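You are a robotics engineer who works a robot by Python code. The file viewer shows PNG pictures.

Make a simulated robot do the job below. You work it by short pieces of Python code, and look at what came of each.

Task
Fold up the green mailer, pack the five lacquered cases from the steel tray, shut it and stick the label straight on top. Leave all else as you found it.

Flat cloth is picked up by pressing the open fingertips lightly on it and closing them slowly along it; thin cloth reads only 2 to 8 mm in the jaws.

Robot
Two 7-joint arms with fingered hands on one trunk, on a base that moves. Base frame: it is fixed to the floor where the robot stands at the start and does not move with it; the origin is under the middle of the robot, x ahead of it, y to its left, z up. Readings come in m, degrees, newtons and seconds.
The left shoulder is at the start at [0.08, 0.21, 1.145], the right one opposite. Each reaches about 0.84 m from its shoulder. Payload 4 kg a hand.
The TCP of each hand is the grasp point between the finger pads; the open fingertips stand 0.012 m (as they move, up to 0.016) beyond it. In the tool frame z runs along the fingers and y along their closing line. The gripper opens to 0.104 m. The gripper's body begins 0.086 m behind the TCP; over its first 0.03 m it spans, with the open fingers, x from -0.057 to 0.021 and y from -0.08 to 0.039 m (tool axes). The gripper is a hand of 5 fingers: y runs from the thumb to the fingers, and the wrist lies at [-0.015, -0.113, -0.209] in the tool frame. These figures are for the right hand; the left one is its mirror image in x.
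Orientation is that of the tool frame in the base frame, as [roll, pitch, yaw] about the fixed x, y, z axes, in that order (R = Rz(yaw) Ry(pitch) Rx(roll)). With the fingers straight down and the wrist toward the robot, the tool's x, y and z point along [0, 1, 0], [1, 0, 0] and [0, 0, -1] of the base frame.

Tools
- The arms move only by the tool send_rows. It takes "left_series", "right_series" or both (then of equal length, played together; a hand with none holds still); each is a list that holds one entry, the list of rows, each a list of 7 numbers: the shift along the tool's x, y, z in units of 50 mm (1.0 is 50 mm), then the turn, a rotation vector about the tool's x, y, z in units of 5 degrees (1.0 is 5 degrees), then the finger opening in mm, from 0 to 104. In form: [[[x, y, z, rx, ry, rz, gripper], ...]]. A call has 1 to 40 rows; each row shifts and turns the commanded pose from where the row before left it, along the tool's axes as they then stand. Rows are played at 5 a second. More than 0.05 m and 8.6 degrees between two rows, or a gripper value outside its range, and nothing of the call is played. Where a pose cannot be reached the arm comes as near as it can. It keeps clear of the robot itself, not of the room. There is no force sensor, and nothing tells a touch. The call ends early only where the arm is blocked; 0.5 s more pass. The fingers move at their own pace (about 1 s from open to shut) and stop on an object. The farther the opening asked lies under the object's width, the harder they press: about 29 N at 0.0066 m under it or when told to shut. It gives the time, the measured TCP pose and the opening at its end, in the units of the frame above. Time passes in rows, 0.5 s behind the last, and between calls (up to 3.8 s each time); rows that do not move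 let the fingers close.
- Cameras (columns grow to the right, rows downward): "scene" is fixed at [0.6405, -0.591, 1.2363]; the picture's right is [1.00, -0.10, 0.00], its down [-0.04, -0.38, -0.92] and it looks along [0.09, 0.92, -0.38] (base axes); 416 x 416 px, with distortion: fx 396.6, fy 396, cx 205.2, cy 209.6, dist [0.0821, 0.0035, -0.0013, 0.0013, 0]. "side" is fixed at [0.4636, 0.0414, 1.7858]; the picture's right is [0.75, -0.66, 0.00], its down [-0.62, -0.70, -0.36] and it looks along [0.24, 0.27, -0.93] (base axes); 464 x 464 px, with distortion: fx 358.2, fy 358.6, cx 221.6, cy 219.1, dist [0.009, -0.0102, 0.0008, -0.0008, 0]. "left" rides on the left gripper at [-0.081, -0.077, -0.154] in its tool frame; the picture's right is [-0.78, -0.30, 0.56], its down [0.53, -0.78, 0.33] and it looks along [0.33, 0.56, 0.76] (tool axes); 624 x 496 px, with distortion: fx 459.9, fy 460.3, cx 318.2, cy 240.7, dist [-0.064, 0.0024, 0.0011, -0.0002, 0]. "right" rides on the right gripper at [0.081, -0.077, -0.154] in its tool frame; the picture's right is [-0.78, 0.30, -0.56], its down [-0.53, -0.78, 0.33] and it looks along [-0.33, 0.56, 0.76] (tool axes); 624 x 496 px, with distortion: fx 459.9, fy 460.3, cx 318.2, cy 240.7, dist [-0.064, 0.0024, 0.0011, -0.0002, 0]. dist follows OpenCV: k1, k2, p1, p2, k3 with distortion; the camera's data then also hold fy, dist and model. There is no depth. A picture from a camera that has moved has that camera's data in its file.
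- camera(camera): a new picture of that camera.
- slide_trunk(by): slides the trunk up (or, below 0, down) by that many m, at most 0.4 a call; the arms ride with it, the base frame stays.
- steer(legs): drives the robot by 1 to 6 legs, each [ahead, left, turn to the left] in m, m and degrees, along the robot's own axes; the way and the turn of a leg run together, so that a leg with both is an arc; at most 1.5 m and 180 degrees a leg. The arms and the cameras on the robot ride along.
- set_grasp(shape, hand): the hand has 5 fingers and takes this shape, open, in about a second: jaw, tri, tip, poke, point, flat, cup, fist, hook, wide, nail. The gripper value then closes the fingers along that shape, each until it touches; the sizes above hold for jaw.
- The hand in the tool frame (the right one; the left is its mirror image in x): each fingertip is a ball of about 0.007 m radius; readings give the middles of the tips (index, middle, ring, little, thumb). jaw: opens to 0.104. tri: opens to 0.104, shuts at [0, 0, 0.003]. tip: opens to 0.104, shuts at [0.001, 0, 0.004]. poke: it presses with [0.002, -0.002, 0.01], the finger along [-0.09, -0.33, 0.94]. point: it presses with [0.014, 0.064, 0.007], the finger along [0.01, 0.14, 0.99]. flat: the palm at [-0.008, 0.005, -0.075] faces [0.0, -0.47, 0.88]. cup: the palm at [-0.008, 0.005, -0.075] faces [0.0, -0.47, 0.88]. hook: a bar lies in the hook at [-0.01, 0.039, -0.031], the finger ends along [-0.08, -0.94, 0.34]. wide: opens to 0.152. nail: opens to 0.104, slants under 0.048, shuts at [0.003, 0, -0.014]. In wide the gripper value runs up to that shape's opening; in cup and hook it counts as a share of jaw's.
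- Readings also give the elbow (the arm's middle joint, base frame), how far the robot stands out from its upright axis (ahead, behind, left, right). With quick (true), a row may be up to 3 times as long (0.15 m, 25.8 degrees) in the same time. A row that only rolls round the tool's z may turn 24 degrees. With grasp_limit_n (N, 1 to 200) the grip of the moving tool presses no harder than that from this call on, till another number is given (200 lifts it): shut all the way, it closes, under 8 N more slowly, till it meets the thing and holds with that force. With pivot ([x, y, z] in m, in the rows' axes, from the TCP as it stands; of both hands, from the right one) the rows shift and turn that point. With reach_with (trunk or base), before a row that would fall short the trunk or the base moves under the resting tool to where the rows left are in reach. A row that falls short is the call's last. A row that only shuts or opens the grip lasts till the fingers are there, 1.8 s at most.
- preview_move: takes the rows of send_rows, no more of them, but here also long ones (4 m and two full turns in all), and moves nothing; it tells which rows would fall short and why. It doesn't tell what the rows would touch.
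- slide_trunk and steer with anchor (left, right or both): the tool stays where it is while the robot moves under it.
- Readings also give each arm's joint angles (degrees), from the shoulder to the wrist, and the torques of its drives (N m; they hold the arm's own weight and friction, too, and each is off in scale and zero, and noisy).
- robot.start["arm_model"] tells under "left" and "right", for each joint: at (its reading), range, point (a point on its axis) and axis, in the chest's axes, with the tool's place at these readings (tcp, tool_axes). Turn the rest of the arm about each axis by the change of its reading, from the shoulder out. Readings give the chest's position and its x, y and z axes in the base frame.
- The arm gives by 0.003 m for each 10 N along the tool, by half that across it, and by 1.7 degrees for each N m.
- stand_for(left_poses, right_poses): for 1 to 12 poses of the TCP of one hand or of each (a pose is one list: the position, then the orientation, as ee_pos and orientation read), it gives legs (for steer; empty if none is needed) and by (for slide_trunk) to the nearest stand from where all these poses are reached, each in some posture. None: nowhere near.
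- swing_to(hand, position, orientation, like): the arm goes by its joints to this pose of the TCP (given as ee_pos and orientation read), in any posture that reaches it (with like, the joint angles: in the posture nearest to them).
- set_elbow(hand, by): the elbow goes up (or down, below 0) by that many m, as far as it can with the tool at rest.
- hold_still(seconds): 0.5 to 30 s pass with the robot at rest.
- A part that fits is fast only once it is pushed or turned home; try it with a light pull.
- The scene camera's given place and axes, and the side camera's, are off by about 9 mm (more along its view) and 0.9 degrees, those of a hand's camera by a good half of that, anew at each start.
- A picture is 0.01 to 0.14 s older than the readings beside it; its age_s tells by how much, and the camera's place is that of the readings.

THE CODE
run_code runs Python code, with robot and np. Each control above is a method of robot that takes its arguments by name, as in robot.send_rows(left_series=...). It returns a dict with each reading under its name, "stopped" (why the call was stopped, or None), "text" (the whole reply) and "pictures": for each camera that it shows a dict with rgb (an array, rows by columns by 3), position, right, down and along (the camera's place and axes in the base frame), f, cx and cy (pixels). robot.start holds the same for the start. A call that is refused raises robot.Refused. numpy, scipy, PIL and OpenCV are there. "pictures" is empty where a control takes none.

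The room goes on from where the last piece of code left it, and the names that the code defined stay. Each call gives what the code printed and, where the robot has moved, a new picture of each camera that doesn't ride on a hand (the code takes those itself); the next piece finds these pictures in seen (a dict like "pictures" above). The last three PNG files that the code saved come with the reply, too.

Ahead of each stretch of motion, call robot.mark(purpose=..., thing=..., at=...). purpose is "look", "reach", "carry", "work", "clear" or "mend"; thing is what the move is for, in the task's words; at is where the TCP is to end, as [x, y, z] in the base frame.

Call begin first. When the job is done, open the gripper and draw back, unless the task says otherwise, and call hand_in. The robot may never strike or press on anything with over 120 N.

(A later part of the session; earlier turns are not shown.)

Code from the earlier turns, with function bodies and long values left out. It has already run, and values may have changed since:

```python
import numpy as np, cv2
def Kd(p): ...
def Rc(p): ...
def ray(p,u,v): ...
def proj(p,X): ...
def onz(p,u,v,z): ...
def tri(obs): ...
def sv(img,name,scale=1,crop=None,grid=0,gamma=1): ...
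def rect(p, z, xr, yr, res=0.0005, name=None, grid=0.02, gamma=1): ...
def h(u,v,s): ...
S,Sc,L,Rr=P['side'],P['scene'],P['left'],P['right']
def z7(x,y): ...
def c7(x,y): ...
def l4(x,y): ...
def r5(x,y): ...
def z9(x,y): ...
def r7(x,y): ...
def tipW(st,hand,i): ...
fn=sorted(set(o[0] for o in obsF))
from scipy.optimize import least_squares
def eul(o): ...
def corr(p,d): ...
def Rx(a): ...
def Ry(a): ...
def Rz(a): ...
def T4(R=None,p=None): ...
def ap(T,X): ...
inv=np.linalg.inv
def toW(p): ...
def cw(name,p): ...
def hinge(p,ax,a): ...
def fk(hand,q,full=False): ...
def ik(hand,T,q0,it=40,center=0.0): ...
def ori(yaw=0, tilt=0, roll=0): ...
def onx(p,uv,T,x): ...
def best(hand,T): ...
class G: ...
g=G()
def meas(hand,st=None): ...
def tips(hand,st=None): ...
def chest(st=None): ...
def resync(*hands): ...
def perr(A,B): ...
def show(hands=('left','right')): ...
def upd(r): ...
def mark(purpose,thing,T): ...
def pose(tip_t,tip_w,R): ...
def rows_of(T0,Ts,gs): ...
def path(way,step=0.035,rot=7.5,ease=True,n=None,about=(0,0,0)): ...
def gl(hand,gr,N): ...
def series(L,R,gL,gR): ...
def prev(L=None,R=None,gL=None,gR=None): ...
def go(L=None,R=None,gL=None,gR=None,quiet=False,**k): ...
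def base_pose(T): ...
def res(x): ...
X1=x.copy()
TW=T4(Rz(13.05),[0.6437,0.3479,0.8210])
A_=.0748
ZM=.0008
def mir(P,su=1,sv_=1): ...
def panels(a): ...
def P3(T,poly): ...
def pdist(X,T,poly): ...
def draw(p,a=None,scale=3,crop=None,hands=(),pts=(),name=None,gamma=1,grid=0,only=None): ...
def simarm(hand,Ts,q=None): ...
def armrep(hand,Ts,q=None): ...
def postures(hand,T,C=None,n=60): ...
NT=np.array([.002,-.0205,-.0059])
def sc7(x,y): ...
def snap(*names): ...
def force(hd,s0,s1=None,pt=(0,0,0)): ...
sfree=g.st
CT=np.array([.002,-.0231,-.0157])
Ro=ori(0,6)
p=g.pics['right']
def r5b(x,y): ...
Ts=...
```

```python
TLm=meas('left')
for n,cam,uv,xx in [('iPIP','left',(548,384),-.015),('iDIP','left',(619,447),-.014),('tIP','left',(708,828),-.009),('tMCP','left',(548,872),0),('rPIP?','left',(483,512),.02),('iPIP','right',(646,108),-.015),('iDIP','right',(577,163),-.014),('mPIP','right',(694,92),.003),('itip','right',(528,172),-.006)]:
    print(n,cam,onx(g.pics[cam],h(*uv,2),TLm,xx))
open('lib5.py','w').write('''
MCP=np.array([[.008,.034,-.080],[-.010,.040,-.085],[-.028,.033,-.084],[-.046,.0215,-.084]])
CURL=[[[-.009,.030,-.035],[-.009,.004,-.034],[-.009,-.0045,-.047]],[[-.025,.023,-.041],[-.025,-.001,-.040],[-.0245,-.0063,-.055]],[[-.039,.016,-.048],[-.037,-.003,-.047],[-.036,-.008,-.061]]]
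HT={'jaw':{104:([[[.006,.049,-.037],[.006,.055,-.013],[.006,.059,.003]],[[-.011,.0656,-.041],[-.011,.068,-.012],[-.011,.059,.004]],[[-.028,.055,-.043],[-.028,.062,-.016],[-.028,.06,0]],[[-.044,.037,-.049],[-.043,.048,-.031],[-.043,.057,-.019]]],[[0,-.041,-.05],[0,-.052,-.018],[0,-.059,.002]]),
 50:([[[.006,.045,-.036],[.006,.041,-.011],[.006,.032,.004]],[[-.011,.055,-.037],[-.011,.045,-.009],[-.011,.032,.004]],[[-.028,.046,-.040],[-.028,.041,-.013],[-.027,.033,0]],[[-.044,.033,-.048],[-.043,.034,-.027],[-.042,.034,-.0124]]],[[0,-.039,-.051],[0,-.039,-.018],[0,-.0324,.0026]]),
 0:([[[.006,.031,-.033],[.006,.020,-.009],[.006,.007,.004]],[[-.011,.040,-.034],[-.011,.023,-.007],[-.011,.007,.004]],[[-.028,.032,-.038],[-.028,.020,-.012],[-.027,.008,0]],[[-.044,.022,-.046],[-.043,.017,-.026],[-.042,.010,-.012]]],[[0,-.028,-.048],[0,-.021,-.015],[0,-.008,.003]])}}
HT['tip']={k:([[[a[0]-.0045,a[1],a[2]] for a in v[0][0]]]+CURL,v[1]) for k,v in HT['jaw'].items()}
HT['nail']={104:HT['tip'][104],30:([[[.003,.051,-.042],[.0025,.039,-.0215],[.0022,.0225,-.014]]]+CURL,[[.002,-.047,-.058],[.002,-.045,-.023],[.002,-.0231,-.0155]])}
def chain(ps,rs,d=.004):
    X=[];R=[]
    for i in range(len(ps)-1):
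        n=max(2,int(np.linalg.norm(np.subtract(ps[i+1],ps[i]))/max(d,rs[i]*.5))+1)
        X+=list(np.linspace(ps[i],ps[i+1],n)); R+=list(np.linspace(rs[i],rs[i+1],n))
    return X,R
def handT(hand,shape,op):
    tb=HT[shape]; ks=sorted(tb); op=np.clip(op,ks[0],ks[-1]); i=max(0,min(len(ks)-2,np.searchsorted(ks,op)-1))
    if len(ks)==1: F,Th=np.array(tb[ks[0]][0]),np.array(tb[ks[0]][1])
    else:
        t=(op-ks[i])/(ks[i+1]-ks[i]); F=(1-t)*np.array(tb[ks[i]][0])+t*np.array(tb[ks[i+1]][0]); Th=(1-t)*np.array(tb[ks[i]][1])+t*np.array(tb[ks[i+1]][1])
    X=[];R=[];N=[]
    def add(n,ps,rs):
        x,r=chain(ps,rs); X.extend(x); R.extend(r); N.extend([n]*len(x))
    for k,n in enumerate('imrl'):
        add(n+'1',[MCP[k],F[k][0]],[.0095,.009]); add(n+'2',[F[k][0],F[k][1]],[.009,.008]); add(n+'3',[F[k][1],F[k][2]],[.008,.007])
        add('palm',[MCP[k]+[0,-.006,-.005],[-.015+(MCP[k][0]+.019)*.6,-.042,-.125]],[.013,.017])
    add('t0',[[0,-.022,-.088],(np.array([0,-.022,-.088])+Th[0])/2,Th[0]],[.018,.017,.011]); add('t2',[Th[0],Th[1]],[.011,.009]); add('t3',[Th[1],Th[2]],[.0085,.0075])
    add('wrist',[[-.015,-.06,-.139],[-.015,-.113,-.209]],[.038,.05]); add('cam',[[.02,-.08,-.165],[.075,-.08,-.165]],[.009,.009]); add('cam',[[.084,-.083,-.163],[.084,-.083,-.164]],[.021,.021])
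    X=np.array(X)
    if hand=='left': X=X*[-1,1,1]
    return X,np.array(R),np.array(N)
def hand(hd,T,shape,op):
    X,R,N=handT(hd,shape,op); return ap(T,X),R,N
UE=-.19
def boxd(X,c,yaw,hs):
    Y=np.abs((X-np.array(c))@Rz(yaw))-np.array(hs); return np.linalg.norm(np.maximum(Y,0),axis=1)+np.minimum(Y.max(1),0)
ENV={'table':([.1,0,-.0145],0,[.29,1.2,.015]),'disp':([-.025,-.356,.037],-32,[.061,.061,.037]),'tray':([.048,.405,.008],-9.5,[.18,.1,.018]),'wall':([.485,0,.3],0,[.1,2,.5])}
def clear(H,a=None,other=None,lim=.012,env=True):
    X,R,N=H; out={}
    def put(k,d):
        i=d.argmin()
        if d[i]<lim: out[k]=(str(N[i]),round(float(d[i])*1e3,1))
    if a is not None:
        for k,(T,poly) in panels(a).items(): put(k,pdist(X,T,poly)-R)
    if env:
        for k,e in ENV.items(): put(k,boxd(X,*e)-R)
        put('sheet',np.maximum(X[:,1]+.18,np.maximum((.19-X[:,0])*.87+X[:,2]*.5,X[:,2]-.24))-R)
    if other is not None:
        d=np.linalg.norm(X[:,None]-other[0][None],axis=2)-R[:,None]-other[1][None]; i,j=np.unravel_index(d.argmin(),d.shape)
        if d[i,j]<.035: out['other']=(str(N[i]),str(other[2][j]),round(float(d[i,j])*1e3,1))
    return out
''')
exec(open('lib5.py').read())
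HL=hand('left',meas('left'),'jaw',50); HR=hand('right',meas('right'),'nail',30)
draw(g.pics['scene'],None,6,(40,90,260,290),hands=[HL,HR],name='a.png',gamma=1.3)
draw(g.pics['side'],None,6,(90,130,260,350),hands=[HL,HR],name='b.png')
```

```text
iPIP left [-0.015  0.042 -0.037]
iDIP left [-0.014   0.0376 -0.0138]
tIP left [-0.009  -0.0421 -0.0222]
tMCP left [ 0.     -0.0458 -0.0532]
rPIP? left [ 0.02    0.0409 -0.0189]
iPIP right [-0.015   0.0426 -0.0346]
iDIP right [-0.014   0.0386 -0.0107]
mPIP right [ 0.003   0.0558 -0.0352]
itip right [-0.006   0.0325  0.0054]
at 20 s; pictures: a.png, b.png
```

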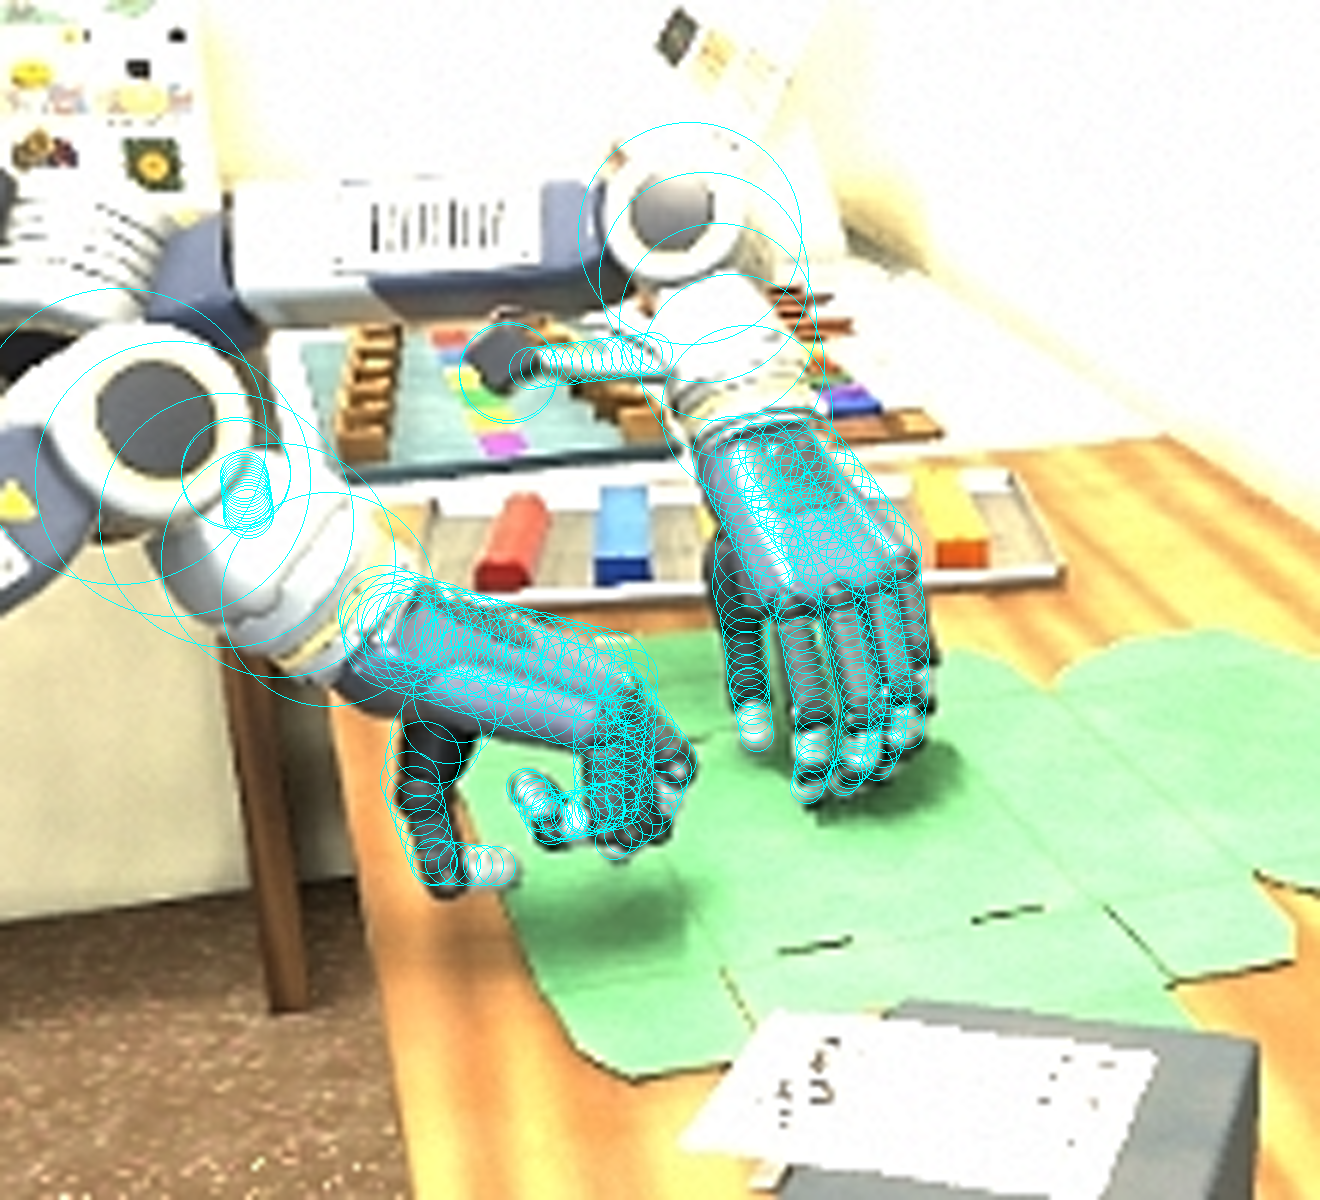

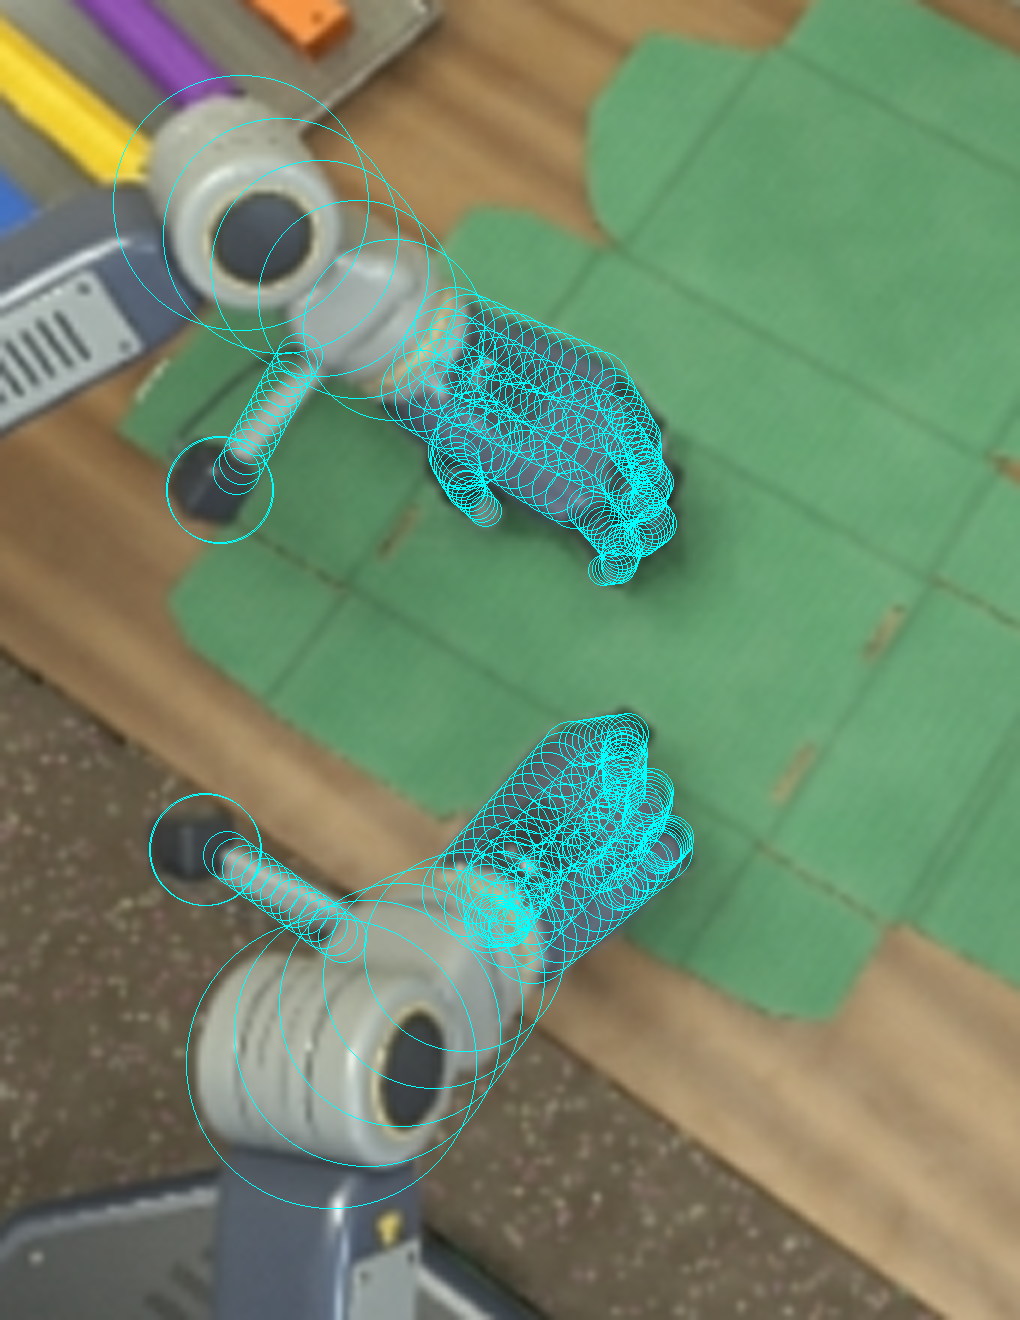

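```python
open('lib6.py','w').write('''
from scipy.ndimage import map_coordinates, gaussian_filter
def robot_spheres(st=None):
    st=st or g.st; X=[];R=[]; C=chest(st)
    for hd in ('left','right'):
        shp=st[hd+'_shape']; shp=shp if shp in HT else 'jaw'
        x,r,_=hand(hd,meas(hd,st),shp,st[hd+'_finger_gap']*1e3); X+=list(x); R+=list(r)
        pts=ap(C,fk(hd,st[hd+'_joint angles'],True)[1]); x,r=chain([pts[1],pts[3],pts[5]],[.065,.06,.05]); X+=x; R+=r
    return np.array(X),np.array(R)
def green(rgb):
    f=rgb.astype(float)+4; return (f[...,1]-np.maximum(f[...,0],f[...,2]))/f.sum(2)*3
def samples(a,d=.006):
    S=[]
    for k,(T,poly) in panels(a).items():
        c=np.array(poly+poly[:1])
        for i in range(len(poly)):
            L_=np.linalg.norm(c[i+1]-c[i]); n=int(L_/d)
            if L_<.008: continue
            for t in (np.arange(n)+.5)/n: S.append((k,c[i]+(c[i+1]-c[i])*t,(c[i+1]-c[i])/L_))
    return S
def silh(p,a,ss=3):
    m=np.zeros((p['rgb'].shape[0]*ss,p['rgb'].shape[1]*ss),np.uint8)
    for k,(T,poly) in panels(a).items():
        Q=P3(T,poly+poly[:1]); Q=np.concatenate([np.linspace(Q[i],Q[i+1],8) for i in range(len(Q)-1)]); uv=proj(p,Q); uv=uv[np.abs(uv).max(1)<5000]
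        if len(uv)>2: cv2.fillPoly(m,[np.round((uv+.5)*ss-.5).astype(np.int32)],1)
    return cv2.morphologyEx(m,cv2.MORPH_CLOSE,np.ones((5,5),np.uint8)),ss
def fitbox(a,free,cams=('side','scene'),rng=(10,6,3,2),verbose=True,pics=None,picks=()):
    a=dict(a); pics=pics or g.pics; S=samples(a); X_,R_=robot_spheres(); sc={k:(.001 if k in('u','v','z') else 1.) for k in free}
    K=np.array([s[0] for s in S]); Pf=np.array([[*s[1],ZM] for s in S]); Df=np.array([[*s[2],0] for s in S])
    def world(a,Pf,K):
        o=np.zeros_like(Pf)
        for k,(T,poly) in panels(a).items(): o[K==k]=ap(T,Pf[K==k])
        return o
    Gm={c:gaussian_filter(green(pics[c]['rgb']),.6) for c in cams}; a0=dict(a)
    for rg in rng:
        obs=[]; W=world(a,Pf,K); W2=world(a,Pf+Df*.001,K)
        for c in cams:
            p=pics[c]; m,ss=silh(p,a); uv=proj(p,W); t=proj(p,W2)-uv; t/=np.linalg.norm(t,axis=1)[:,None]+1e-9; n=t[:,::-1]*[1,-1]
            H,Wd=Gm[c].shape; ok=(uv[:,0]>4)&(uv[:,0]<Wd-5)&(uv[:,1]>4)&(uv[:,1]<H-5)
            at=lambda q:map_coordinates(m,((q+.5)*ss-.5).T[::-1],order=0,mode='nearest').astype(int)
            s_=at(uv-n*2)-at(uv+n*2); ok&=(s_!=0)&(s_==at(uv-n*4)-at(uv+n*4)); n=n*s_[:,None]
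            D=W-p['position']; dist=np.linalg.norm(D,axis=1); D=D/dist[:,None]; Y=X_-p['position']; tt=D@Y.T
            pd=np.sqrt(np.maximum((Y*Y).sum(1)[None]-tt*tt,0)); far=np.linalg.norm(Y,axis=1)>R_+.012
            ok&=~((pd<R_[None]+.002)&(tt>0)&(tt<dist[:,None]+.01)&far[None]).any(1)
            r_=rg*(2 if c in('left','right') else 1); ts=np.arange(-r_-2,r_+2.01,.25); idx=np.where(ok)[0]
            if not len(idx): continue
            pr=map_coordinates(Gm[c],(uv[idx,None]+n[idx,None]*ts[None,:,None]).transpose(2,0,1)[::-1],order=1,mode='nearest')
            gr=pr[:,:-8]-pr[:,8:]; j=gr.argmax(1); e=np.arange(len(idx)); good=(gr[e,j]>.09)&(pr[e,j]>.1)&(pr[e,j+8]<.1)&(j>0)&(j<gr.shape[1]-1)
            idx=idx[good]; obs.append((c,idx,uv[idx]+n[idx]*ts[4:-4][j[good]][:,None],n[idx]))
        def res(x,split=False):
            b=dict(a); b.update({k:v*sc[k] for k,v in zip(free,x)}); W=world(b,Pf,K); pn=panels(b)
            r=[((proj(pics[c],W[idx])-q)*n).sum(1)/(.5 if c in('side','scene') else 3.) for c,idx,q,n in obs]
            if split: return r
            for c,k,pt,uv in picks: r.append((proj(pics[c],ap(pn[k][0],[*pt,ZM]))-uv)/(.25 if c in('side','scene') else 1.))
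            return np.concatenate(r+[np.array([(b[k]-a0.get(k,0))/sc[k]/15 for k in free])])
        s=least_squares(res,[a.get(k,0)/sc[k] for k in free],loss='cauchy',f_scale=1.5,diff_step=None); a.update({k:float(v*sc[k]) for k,v in zip(free,s.x)})
    if verbose:
        sd=np.sqrt(np.diag(np.linalg.pinv(s.jac.T@s.jac)))
        print('fit',{k:(round(a[k]/sc[k],1),round(float(e),1)) for k,e in zip(free,sd)},[(o[0],len(r),round(float(np.median(np.abs(r))),2)) for o,r in zip(obs,res(s.x,True)) if len(r)])
    return a
''')
exec(open('lib6.py').read())
bx=fitbox({'u':.004,'yaw':2},['u','v','yaw']); 
for c in ('side','scene','left','right'): fitbox(bx,['u','v','yaw'],(c,))
print(fitbox({},['u','v','yaw'],pics={'side':cw('side',S),'scene':cw('scene',Sc)}))
```

```text
fit {'u': (5.5, 0.1), 'v': (3.4, 0.2), 'yaw': (2.3, 0.0)} [('side', 243, 0.5), ('scene', 120, 0.5)]
fit {'u': (5.6, 0.2), 'v': (3.2, 0.2), 'yaw': (2.3, 0.1)} [('side', 242, 0.53)]
fit {'u': (5.3, 0.2), 'v': (5.1, 0.6), 'yaw': (2.2, 0.1)} [('scene', 119, 0.49)]
fit {'u': (3.3, 0.6), 'v': (-7.4, 1.6), 'yaw': (3.8, 0.3)} [('left', 29, 0.09)]
fit {'u': (7.3, 0.3), 'v': (3.0, 1.8), 'yaw': (2.0, 0.4)} [('right', 59, 0.1)]
fit {'u': (0.1, 0.1), 'v': (0.8, 0.2), 'yaw': (0.0, 0.0)} [('side', 244, 0.51), ('scene', 122, 0.51)]
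{'u': 0.000100400071733571, 'v': 0.0008180214506592253, 'yaw': 0.022296515316412233}
at 20 s; pictures: none, as the robot has not moved
```

```python
def TB(a): return T4(Rz(a.get('yaw',0)),[a.get('u',0),a.get('v',0),0])
LB=lambda z:pose([0,0,0],[-.014,.038,z],ori(-68,-1))      # left hand in the box's frame
TL=[T4(None,[0,0,.007])@g.cmd['left']]+path([T4(None,[0,0,.007])@g.cmd['left'],TB(bx)@LB(.022)],n=5)+path([TB(bx)@LB(.022),TB(bx)@LB(.0108)],n=4)
gL=[50]+[104]*9
b1={'u':-.150,'v':0,'yaw':0}
def fwpose(a,thd,r=.05,tilt=None,yaw=None,vb=-.07,off=.0085):
    t=np.radians(thd); p=np.array([-A_-r*np.cos(t)-off*np.sin(t),vb,ZM+r*np.sin(t)-off*np.cos(t)])
    return TB(a)@pose(CT,p,ori(38 if yaw is None else yaw,60-.5*thd if tilt is None else tilt))
Rw=T4(None,[-.028,-.005,-.006])@fwpose(b1,0)
TR1=path([g.cmd['right'],pose(CT,[-.21,-.07,.035],ori(18,28)),pose(CT,[-.285,-.08,.012],ori(33,50)),Rw])
print(len(TR1)); q=armrep('right',TR1); armrep('left',TL)
slide=[TB({k:bx[k]+(b1[k]-bx[k])*t for k in b1})@LB(.0108) for t in (1-np.cos(np.linspace(0,np.pi,11)[1:]))/2]
armrep('left',TL+slide)
prev(L=TL+slide,R=TR1+[TR1[-1]]*(20-len(TR1)),gL=gL)
HL=hand('left',slide[-1],'jaw',104)
for T in TR1[::2]: print(clear(hand('right',T,'nail',30),bx))
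print(clear(hand('right',Rw,'nail',30),b1,HL))
arc=[]
for thd in (0,20,40,60,80,100,115):
    T=fwpose(b1,thd); arc.append(T); print(thd,clear(hand('right',T,'nail',30),dict(b1,F=thd),HL),{k:v for k,v in clear(HL,dict(b1,F=thd),env=False).items() if k!='base'})
TR2=path([Rw]+arc,about=CT); armrep('right',TR2,q); prev(R=TR1+TR2)
```

```text
11
right rows 11 maxerr 0.0 minmargin 18.8 q end [-18. -43.   3.  91. -28.  54.  23.] elbow [-0.69 -0.27  0.19] min elbow z 0.095
left rows 10 maxerr 0.0 minmargin 42.7 q end [ 22.  46. -57.  68.  59. -67. -40.] elbow [-0.29  0.3   0.18] min elbow z 0.178
left rows 20 maxerr 0.0 minmargin 38.0 q end [ 49.  23. -76. 103.  43. -77. -34.] elbow [-0.42  0.31  0.12] min elbow z 0.116
preview: every row is in reach
left fingertips at the last pose, as now bent (base frame): [[0.489, 0.319, 0.827], [0.503, 0.328, 0.827], [0.516, 0.337, 0.831], [0.529, 0.344, 0.843], [0.456, 0.375, 0.829]]
right fingertips at the last pose, as now bent (base frame): [[0.382, 0.225, 0.846], [0.364, 0.185, 0.84], [0.371, 0.169, 0.841], [0.376, 0.156, 0.844], [0.367, 0.206, 0.807]]
{}
{}
{}
{}
{}
{}
{'F': ('r2', 8.1), 'eFR': ('l2', 9.9)}
0 {'F': ('t3', 0.3)} {}
20 {'F': ('t3', 0.3)} {}
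40 {'F': ('t3', 0.3)} {}
60 {'F': ('t3', 0.3)} {}
80 {'F': ('t3', 0.2), 'other': ('i1', 'palm', 30.5)} {}
100 {'F': ('t3', 0.2), 'other': ('i1', 'i1', 13.1)} {}
115 {'F': ('t3', 0.2), 'other': ('i1', 'i1', 4.3)} {'F': ('t0', 5.2)}
right rows 11 maxerr 0.0 minmargin 16.2 q end [-86. -14.  59. 120.  17. -73.  -6.] elbow [-0.51 -0.29  0.11] min elbow z 0.106
preview: every row is in reach
right fingertips at the last pose, as now bent (base frame): [[0.483, 0.267, 0.87], [0.474, 0.238, 0.903], [0.484, 0.226, 0.911], [0.493, 0.217, 0.918], [0.454, 0.232, 0.87]]
at 20 s; pictures: scene, side
```

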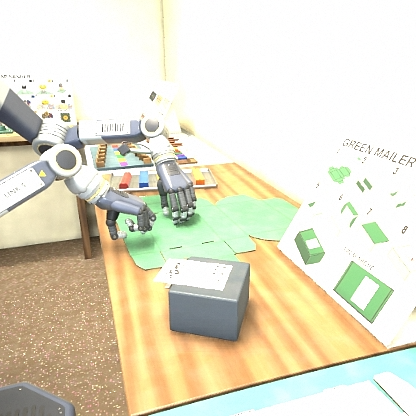

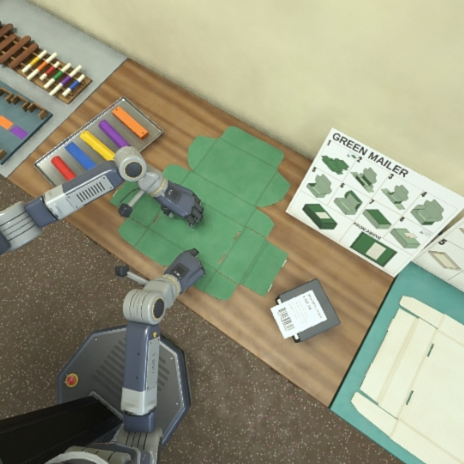

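```python
LB=lambda z,tilt=.7:pose([0,0,0],[-.014,.038,z],ori(-68,tilt))
up=T4(None,[0,0,.008])@g.cmd['left']
TL=[up]+path([up,TB(bx)@LB(.021)],n=5)+path([TB(bx)@LB(.021),TB(bx)@LB(.0095)],n=5)
mark('mend','green mailer',TL[-1])
go(L=TL,R=TR1,gL=[50]+[104]*10); print(force('left',sfree))
snap(); bx=fitbox(bx,['u','v','yaw'])
```

```text
t 22.6 stopped None chest [-0.56   0.003  0.394]
left tcp [-0.0092  0.0412  0.0118] err [0.8 0.4 2.3] [-0.6 -0.5  0.1] gap 0.1028 q [22.7, 43.8, -55.3, 69.2, 59.1, -66.3, -41.3] elbow [-0.303  0.306  0.169]
   tips [[0.0087, -0.0132, 0.0103], [0.0249, -0.0081, 0.0098], [0.0409, -0.001, 0.0129], [0.0538, 0.0082, 0.0326], [-0.0348, 0.0959, 0.0082]]
   tool tips [[-0.0062, 0.0569, 0.0029], [0.0106, 0.059, 0.0035], [0.0282, 0.0592, 0.0004], [0.0438, 0.0567, -0.0193], [-0.0007, -0.0604, 0.0021]] tau [-0.16, 9.6, 2.42, 3.91, 0.19, 0.43, -0.04]
right tcp [-2.817e-01 -6.090e-02 -2.000e-04] err [0.  0.2 1.3] [ 0. -0.  0.] gap 0.0293 q [-19.2, -43.4, 3.8, 91.7, -26.8, 53.5, 22.3] elbow [-0.69  -0.278  0.191]
   tips [[-0.2826, -0.0587, 0.0259], [-0.3096, -0.0942, 0.0188], [-0.3067, -0.1115, 0.0219], [-0.3047, -0.1248, 0.0241], [-0.3025, -0.0737, -0.0125]]
   tool tips [[0.0022, 0.0229, -0.0125], [-0.0091, -0.0048, -0.0463], [-0.0245, -0.0063, -0.0551], [-0.0362, -0.0077, -0.0619], [0.0027, -0.0228, -0.0148]] tau [0.24, -1.98, -0.2, 6.02, 0.29, 1.23, -0.12]
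(array([ 1.6, -1.4, -6. ]), array([-0.26, -3.15, -1.03, -0.94, -0.49, -0.03, -0.06]))
fit {'u': (5.4, 0.1), 'v': (3.4, 0.2), 'yaw': (2.3, 0.0)} [('side', 257, 0.5), ('scene', 136, 0.5)]
at 23 s; pictures: scene, side
```

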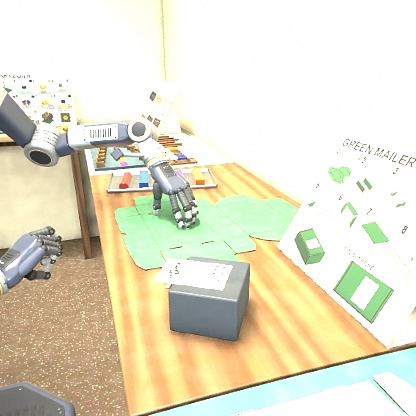

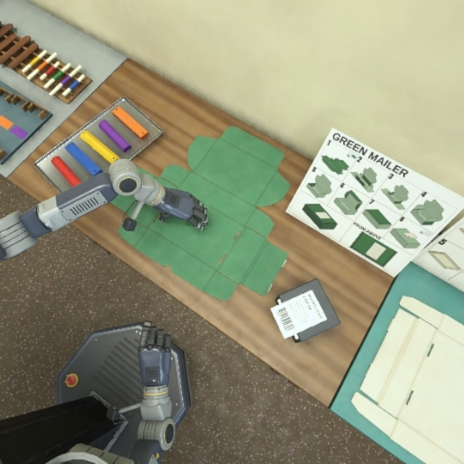

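```python
b1={'u':-.148,'v':0,'yaw':0}
slide=[TB({k:bx[k]+(b1[k]-bx[k])*t for k in b1})@LB(.0095) for t in (1-np.cos(np.linspace(0,np.pi,13)[1:]))/2]
mark('carry','green mailer',slide[-1])
go(L=slide); print(force('left',sfree))
snap(); bx=fitbox(b1,['u','v','yaw','F'],rng=(14,10,6,3,2))
draw(g.pics['right'],bx,2,name='a.png'); draw(g.pics['scene'],bx,6,(20,120,260,330),name='b.png',gamma=1.3)
```

```text
t 25.2 stopped None chest [-0.56   0.002  0.395]
left tcp [-0.1608  0.0359  0.0119] err [ 1.2 -2.1  2.4] [-0.4 -0.3  0.2] gap 0.0966 q [46.4, 17.1, -68.8, 103.0, 40.9, -78.7, -39.0] elbow [-0.438  0.285  0.103]
   tips [[-0.145, -0.0191, 0.0102], [-0.129, -0.0144, 0.0101], [-0.1123, -0.0082, 0.0128], [-0.099, 0.0004, 0.0325], [-0.1842, 0.091, 0.0097]]
   tool tips [[-0.0062, 0.0569, 0.0029], [0.0104, 0.0586, 0.003], [0.0282, 0.0592, 0.0004], [0.0438, 0.0567, -0.0193], [-0.0008, -0.0598, 0.0009]] tau [-0.45, 3.5, 0.38, 4.23, 0.29, -0.34, 0.05]
(array([ -1.9,  -4. , -10. ]), array([-0.55, -9.25, -3.07, -0.62, -0.39, -0.8 ,  0.03]))
fit {'u': (-122.7, 0.7), 'v': (-13.8, 1.2), 'yaw': (0.7, 0.3), 'F': (0.0, 15.0)} [('side', 24, 0.58), ('scene', 16, 0.99)]
at 28 s; pictures: scene, side, a.png, b.png
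```

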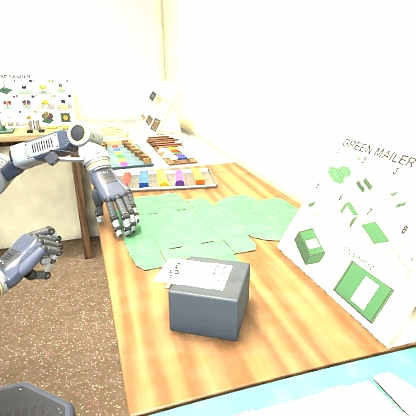

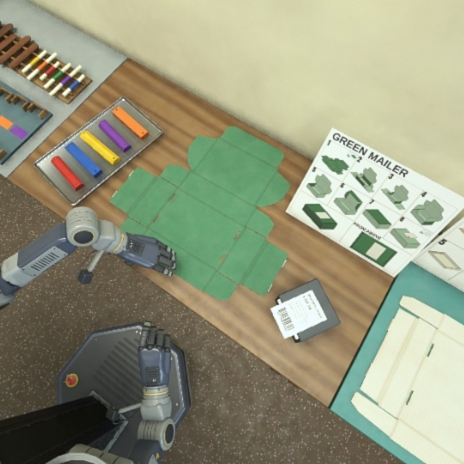

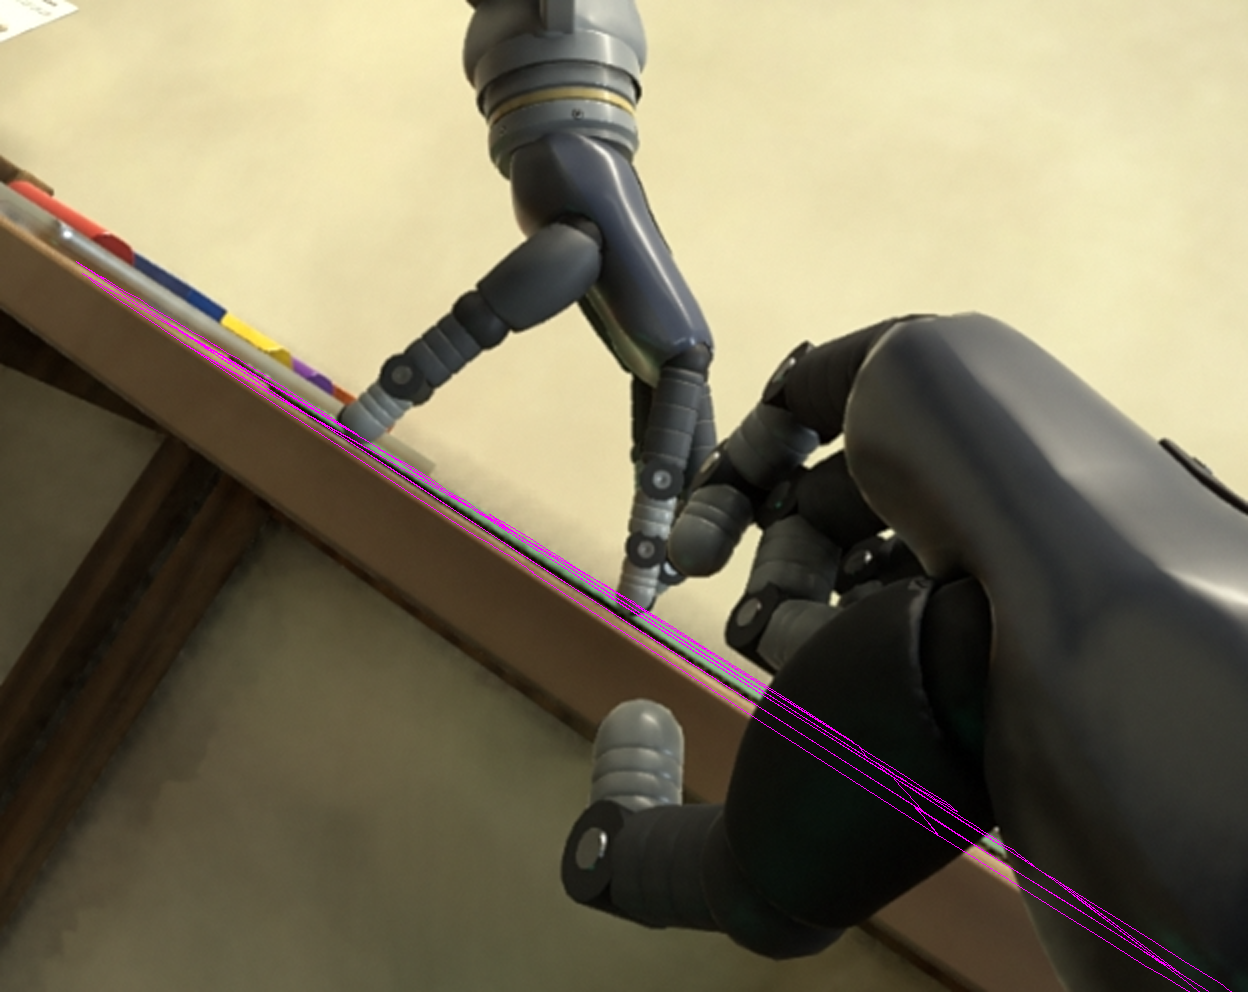

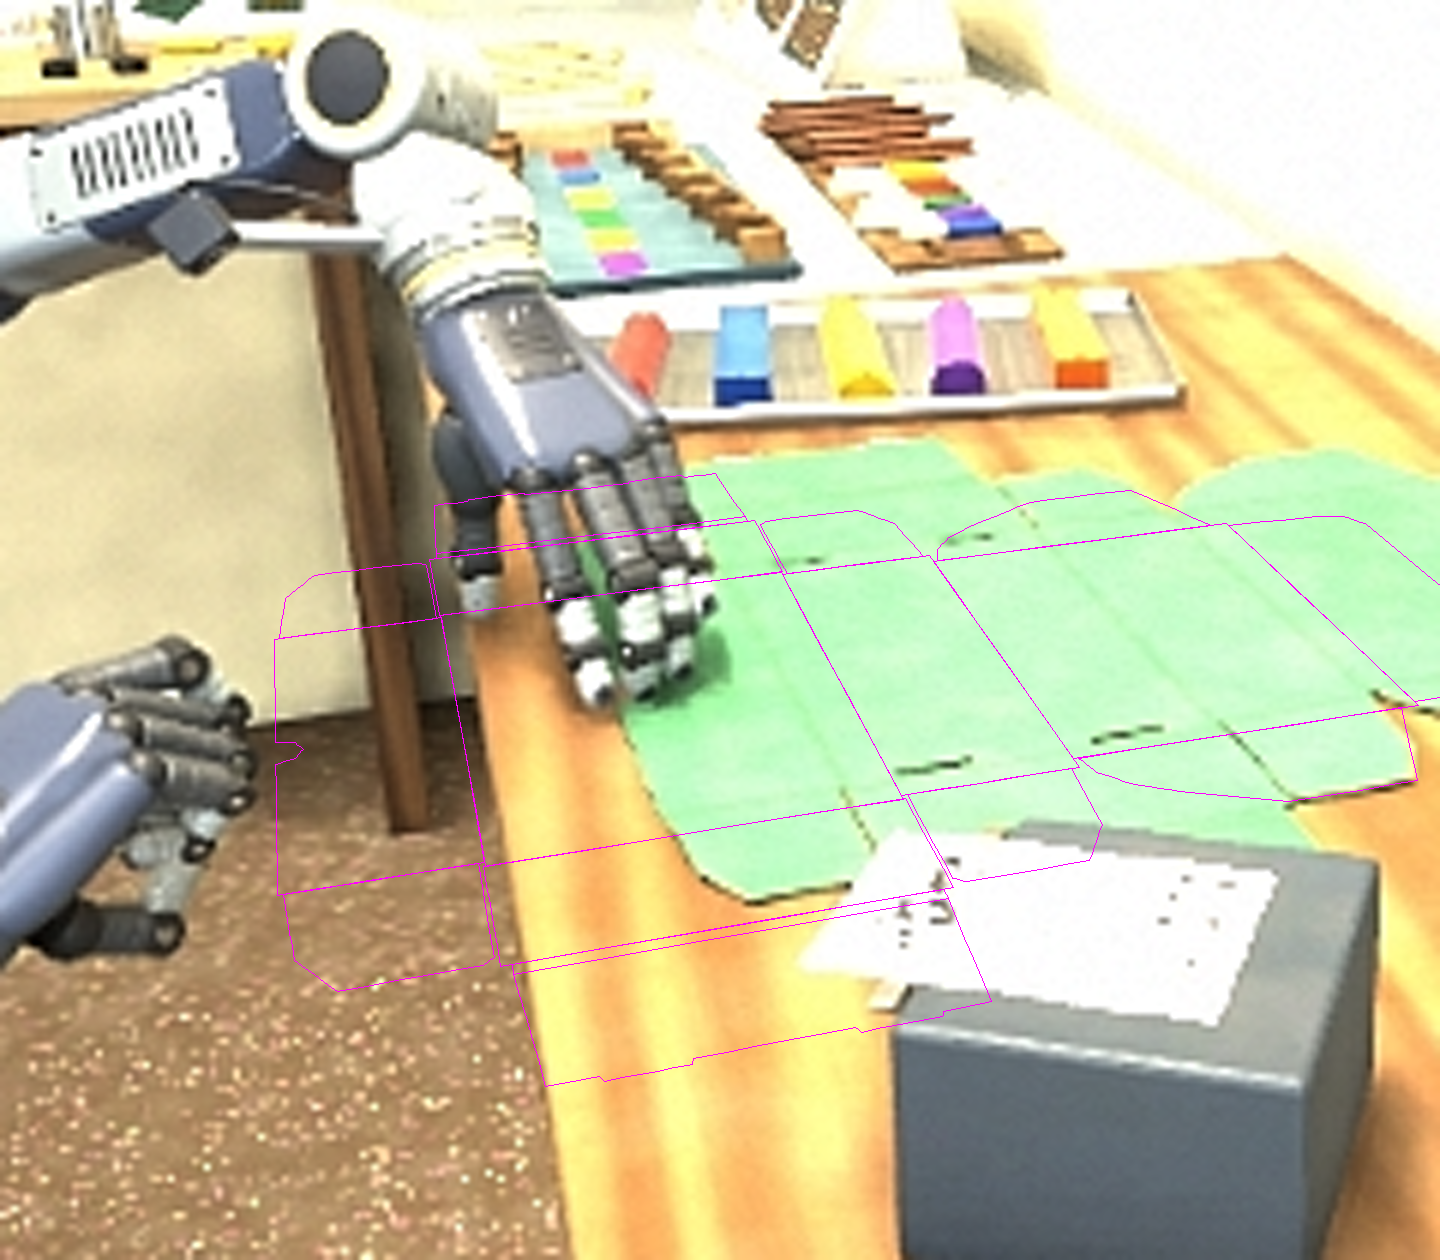

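```python
bx=fitbox({'u':.005,'v':.003,'yaw':2.3},['u','v','yaw'])
b1={'u':-.152,'v':0,'yaw':0}
CI=np.array([.0022,.0225,-.014]); LM=np.array([.011,.059,.004])
def Ldrag(a,gap,z): return TB(a)@pose(LM,[.0705+.0045+gap,.232,z],ori(-8,-8))
def Rdrag(a,gap,z): return TB(a)@pose(CI,[.0705+.0065+gap,-.218,z],ori(8,-10))
upL=T4(None,[0,0,.02])@g.cmd['left']
TL=path([g.cmd['left'],T4(None,[.01,.012,.03])@g.cmd['left'],pose([0,0,0],[-.05,.16,.06],ori(-35,-4)),Ldrag(bx,.009,.028),Ldrag(bx,.009,.0075)],n=16)
TRr=path([g.cmd['right'],pose(CT,[-.285,-.095,.035],ori(33,46)),pose(CT,[-.13,-.17,.065],ori(18,15)),Rdrag(bx,.009,.03),Rdrag(bx,.009,.0095)],n=16)
ts=(1-np.cos(np.linspace(0,np.pi,13)[1:]))/2
mix=lambda a,b,t:{k:a.get(k,0)+(b.get(k,0)-a.get(k,0))*t for k in set(a)|set(b)}
DL=[Ldrag(bx,.006,.006)]+[Ldrag(mix(bx,b1,t),0,.006) for t in ts]; DR=[Rdrag(bx,.006,.0078)]+[Rdrag(mix(bx,b1,t),0,.0078) for t in ts]
armrep('left',TL+DL); armrep('right',TRr+DR); print(len(TL),len(TRr)); prev(L=TL+DL,R=TRr+DR)
for i in range(0,len(TL),2): print(i,clear(hand('left',TL[i],'jaw',104),bx),clear(hand('right',TRr[i],'nail',30),bx))
for i in (0,5,8,12):
    a=bx if i==0 else mix(bx,b1,ts[i-1]); print(i,clear(hand('left',DL[i],'jaw',104),a,lim=.02),clear(hand('right',DR[i],'nail',30),a,lim=.02))
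```

```text
fit {'u': (5.3, 0.1), 'v': (3.6, 0.2), 'yaw': (2.3, 0.0)} [('side', 267, 0.51), ('scene', 133, 0.5)]
left rows 29 maxerr 0.0 minmargin 29.4 q end [ 70.  11. -66. 110.  15. -86.  -7.] elbow [-0.48  0.26  0.1 ] min elbow z 0.099
right rows 29 maxerr 0.2836 minmargin 0.0 q end [-107.  -40.   90.  100.   32.  -72.   20.] elbow [-0.45 -0.4   0.17] min elbow z 0.152
16 16
preview: every row is in reach
left fingertips at the last pose, as now bent (base frame): [[0.516, 0.54, 0.829], [0.517, 0.557, 0.827], [0.516, 0.574, 0.83], [0.515, 0.589, 0.85], [0.401, 0.536, 0.847]]
right fingertips at the last pose, as now bent (base frame): [[0.621, 0.119, 0.828], [0.606, 0.101, 0.866], [0.61, 0.085, 0.874], [0.615, 0.074, 0.881], [0.579, 0.102, 0.838]]
0 {'F': ('m3', 8.1), 'table': ('m3', 9.2)} {}
2 {} {}
4 {} {}
6 {} {}
8 {} {}
10 {} {}
12 {} {}
14 {'table': ('m3', 11.7)} {}
0 {'ML': ('i3', 15.3), 'IL': ('i3', 2.2), 'table': ('m3', -1.5)} {'MR': ('i3', 19.6), 'IR': ('i3', 6.3), 'table': ('i3', 0.3)}
5 {'ML': ('i3', 14.3), 'IL': ('i3', -1.3), 'table': ('m3', -1.5)} {'MR': ('i3', 17.7), 'IR': ('i3', 1.6), 'table': ('i3', 0.3)}
8 {'ML': ('i3', 14.3), 'IL': ('i3', -1.3), 'table': ('m3', -1.5)} {'MR': ('i3', 17.7), 'IR': ('i3', 1.6), 'table': ('i3', 0.3), 'disp': ('l2', 6.1)}
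12 {'ML': ('i3', 14.3), 'IL': ('i3', -1.3), 'table': ('m3', -1.5)} {'MR': ('i3', 17.7), 'IR': ('i3', 1.6), 'table': ('i3', 0.3), 'disp': ('l1', 5.8)}
at 30 s; pictures: scene, side
```

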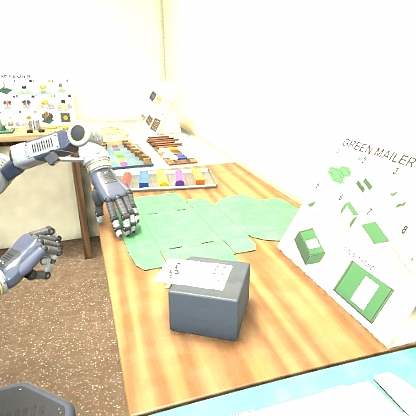

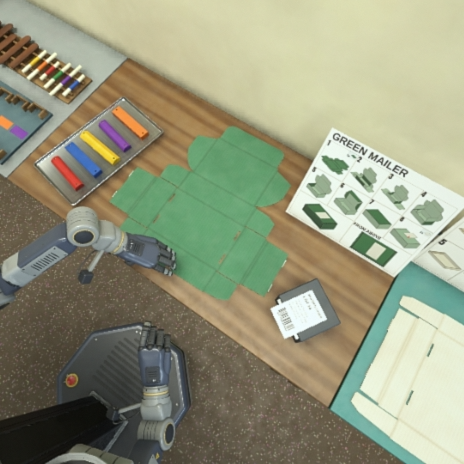

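```python
Sw=cw('side',S)
print([onz(Sw,*h(u,v,3),.073).round(3).tolist() for u,v in [(838,883),(948,835),(1022,968),(893,1027)]])
LAB=np.array([ap(inv(TW),X1[44:44+3*len(fn)].reshape(-1,3)[fn.index(k)]) for k in ('lFL','lBL','lBR','lFR')]); print(LAB.round(4))
ENV['label']=(LAB.mean(0),-32.7,[.058,.038,.001])
def Ldrag(a,gap,z): return TB(a)@pose(LM,[.0705+.0045+gap,.228,z],ori(0,-8))
def Rdrag(a,gap,z): return TB(a)@pose(CI,[.0715+.0065+gap,-.207,z],ori(5,-10))
TL=path([g.cmd['left'],T4(None,[.01,.012,.03])@g.cmd['left'],pose([0,0,0],[-.05,.16,.06],ori(-30,-4)),Ldrag(bx,.009,.028),Ldrag(bx,.009,.0075)],n=16)
TRr=path([g.cmd['right'],pose(CT,[-.285,-.095,.035],ori(33,46)),pose(CT,[-.13,-.16,.065],ori(18,15)),Rdrag(bx,.009,.03),Rdrag(bx,.009,.0095)],n=16)
TL+=[Ldrag(bx,.007,.0058)]; TRr+=[Rdrag(bx,.007,.0078)]
DL=[Ldrag(mix(bx,b1,t),0,.0058) for t in ts]; DR=[Rdrag(mix(bx,b1,t),0,.0078) for t in ts]
r=prev(L=TL+DL,R=TRr+DR)
for i in (5,7,9,11): print(i,clear(hand('right',DR[i],'nail',30),None,lim=.025))
if 'short' not in r['text']:
    mark('mend','green mailer',TRr[-1]); go(L=TL,R=TRr); snap()
    draw(g.pics['right'],bx,2,name='a.png'); draw(g.pics['left'],bx,2,name='b.png')
```

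```text
[[-0.041, -0.288, 0.073], [0.045, -0.344, 0.073], [-0.016, -0.444, 0.073], [-0.112, -0.382, 0.073]]
[[-0.0827 -0.2878  0.0741]
 [ 0.0144 -0.3502  0.0738]
 [-0.0264 -0.4136  0.0732]
 [-0.1236 -0.3515  0.0729]]
preview: every row is in reach
left fingertips at the last pose, as now bent (base frame): [[0.519, 0.536, 0.828], [0.517, 0.553, 0.827], [0.514, 0.569, 0.83], [0.511, 0.584, 0.85], [0.405, 0.516, 0.846]]
right fingertips at the last pose, as now bent (base frame): [[0.62, 0.129, 0.828], [0.603, 0.112, 0.866], [0.607, 0.096, 0.875], [0.611, 0.085, 0.882], [0.577, 0.115, 0.838]]
5 {'table': ('i3', 0.3)}
7 {'table': ('i3', 0.3), 'disp': ('palm', 16.2)}
9 {'table': ('i3', 0.3), 'disp': ('palm', 8.6)}
11 {'table': ('i3', 0.3), 'disp': ('l1', 13.6)}
t 37.3 stopped None chest [-0.557  0.004  0.395]
left tcp [0.0213 0.2217 0.0179] err [ 0.5  0.4 -0.1] [-0.2 -0.2 -0.1] gap 0.0975 q [33.1, 38.9, -48.3, 78.0, 20.1, -76.2, 17.9] elbow [-0.338  0.321  0.151]
   tips [[0.0775, 0.2176, 0.0073], [0.0791, 0.234, 0.0062], [0.0788, 0.2521, 0.0094], [0.0784, 0.2677, 0.0292], [-0.038, 0.2187, 0.0251]]
   tool tips [[-0.0062, 0.0569, 0.0029], [0.0101, 0.0593, 0.0037], [0.0282, 0.0592, 0.0004], [0.0438, 0.0567, -0.0193], [-0.0008, -0.0598, 0.0009]] tau [0.23, 9.09, 1.98, 4.61, -0.24, 0.37, 0.04]
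right tcp [ 0.0759 -0.2056 -0.0023] err [ 1.6 -0.4 -0.2] [0.1 0.  0.1] gap 0.0293 q [-17.2, 48.1, 42.4, 56.3, -18.5, -70.3, -26.2] elbow [-0.282 -0.131  0.184]
   tips [[0.1002, -0.2002, 0.006], [0.0804, -0.2142, 0.0441], [0.0824, -0.2295, 0.053], [0.0837, -0.2412, 0.0599], [0.0559, -0.2055, 0.0162]]
   tool tips [[0.0022, 0.0229, -0.0125], [-0.0091, -0.0048, -0.0463], [-0.0245, -0.0063, -0.0551], [-0.0362, -0.0077, -0.0619], [0.0027, -0.0228, -0.0148]] tau [0.25, 15.45, -2.42, 5.19, 0.29, 0.72, -0.21]
at 40 s; pictures: scene, side, a.png, b.png
```

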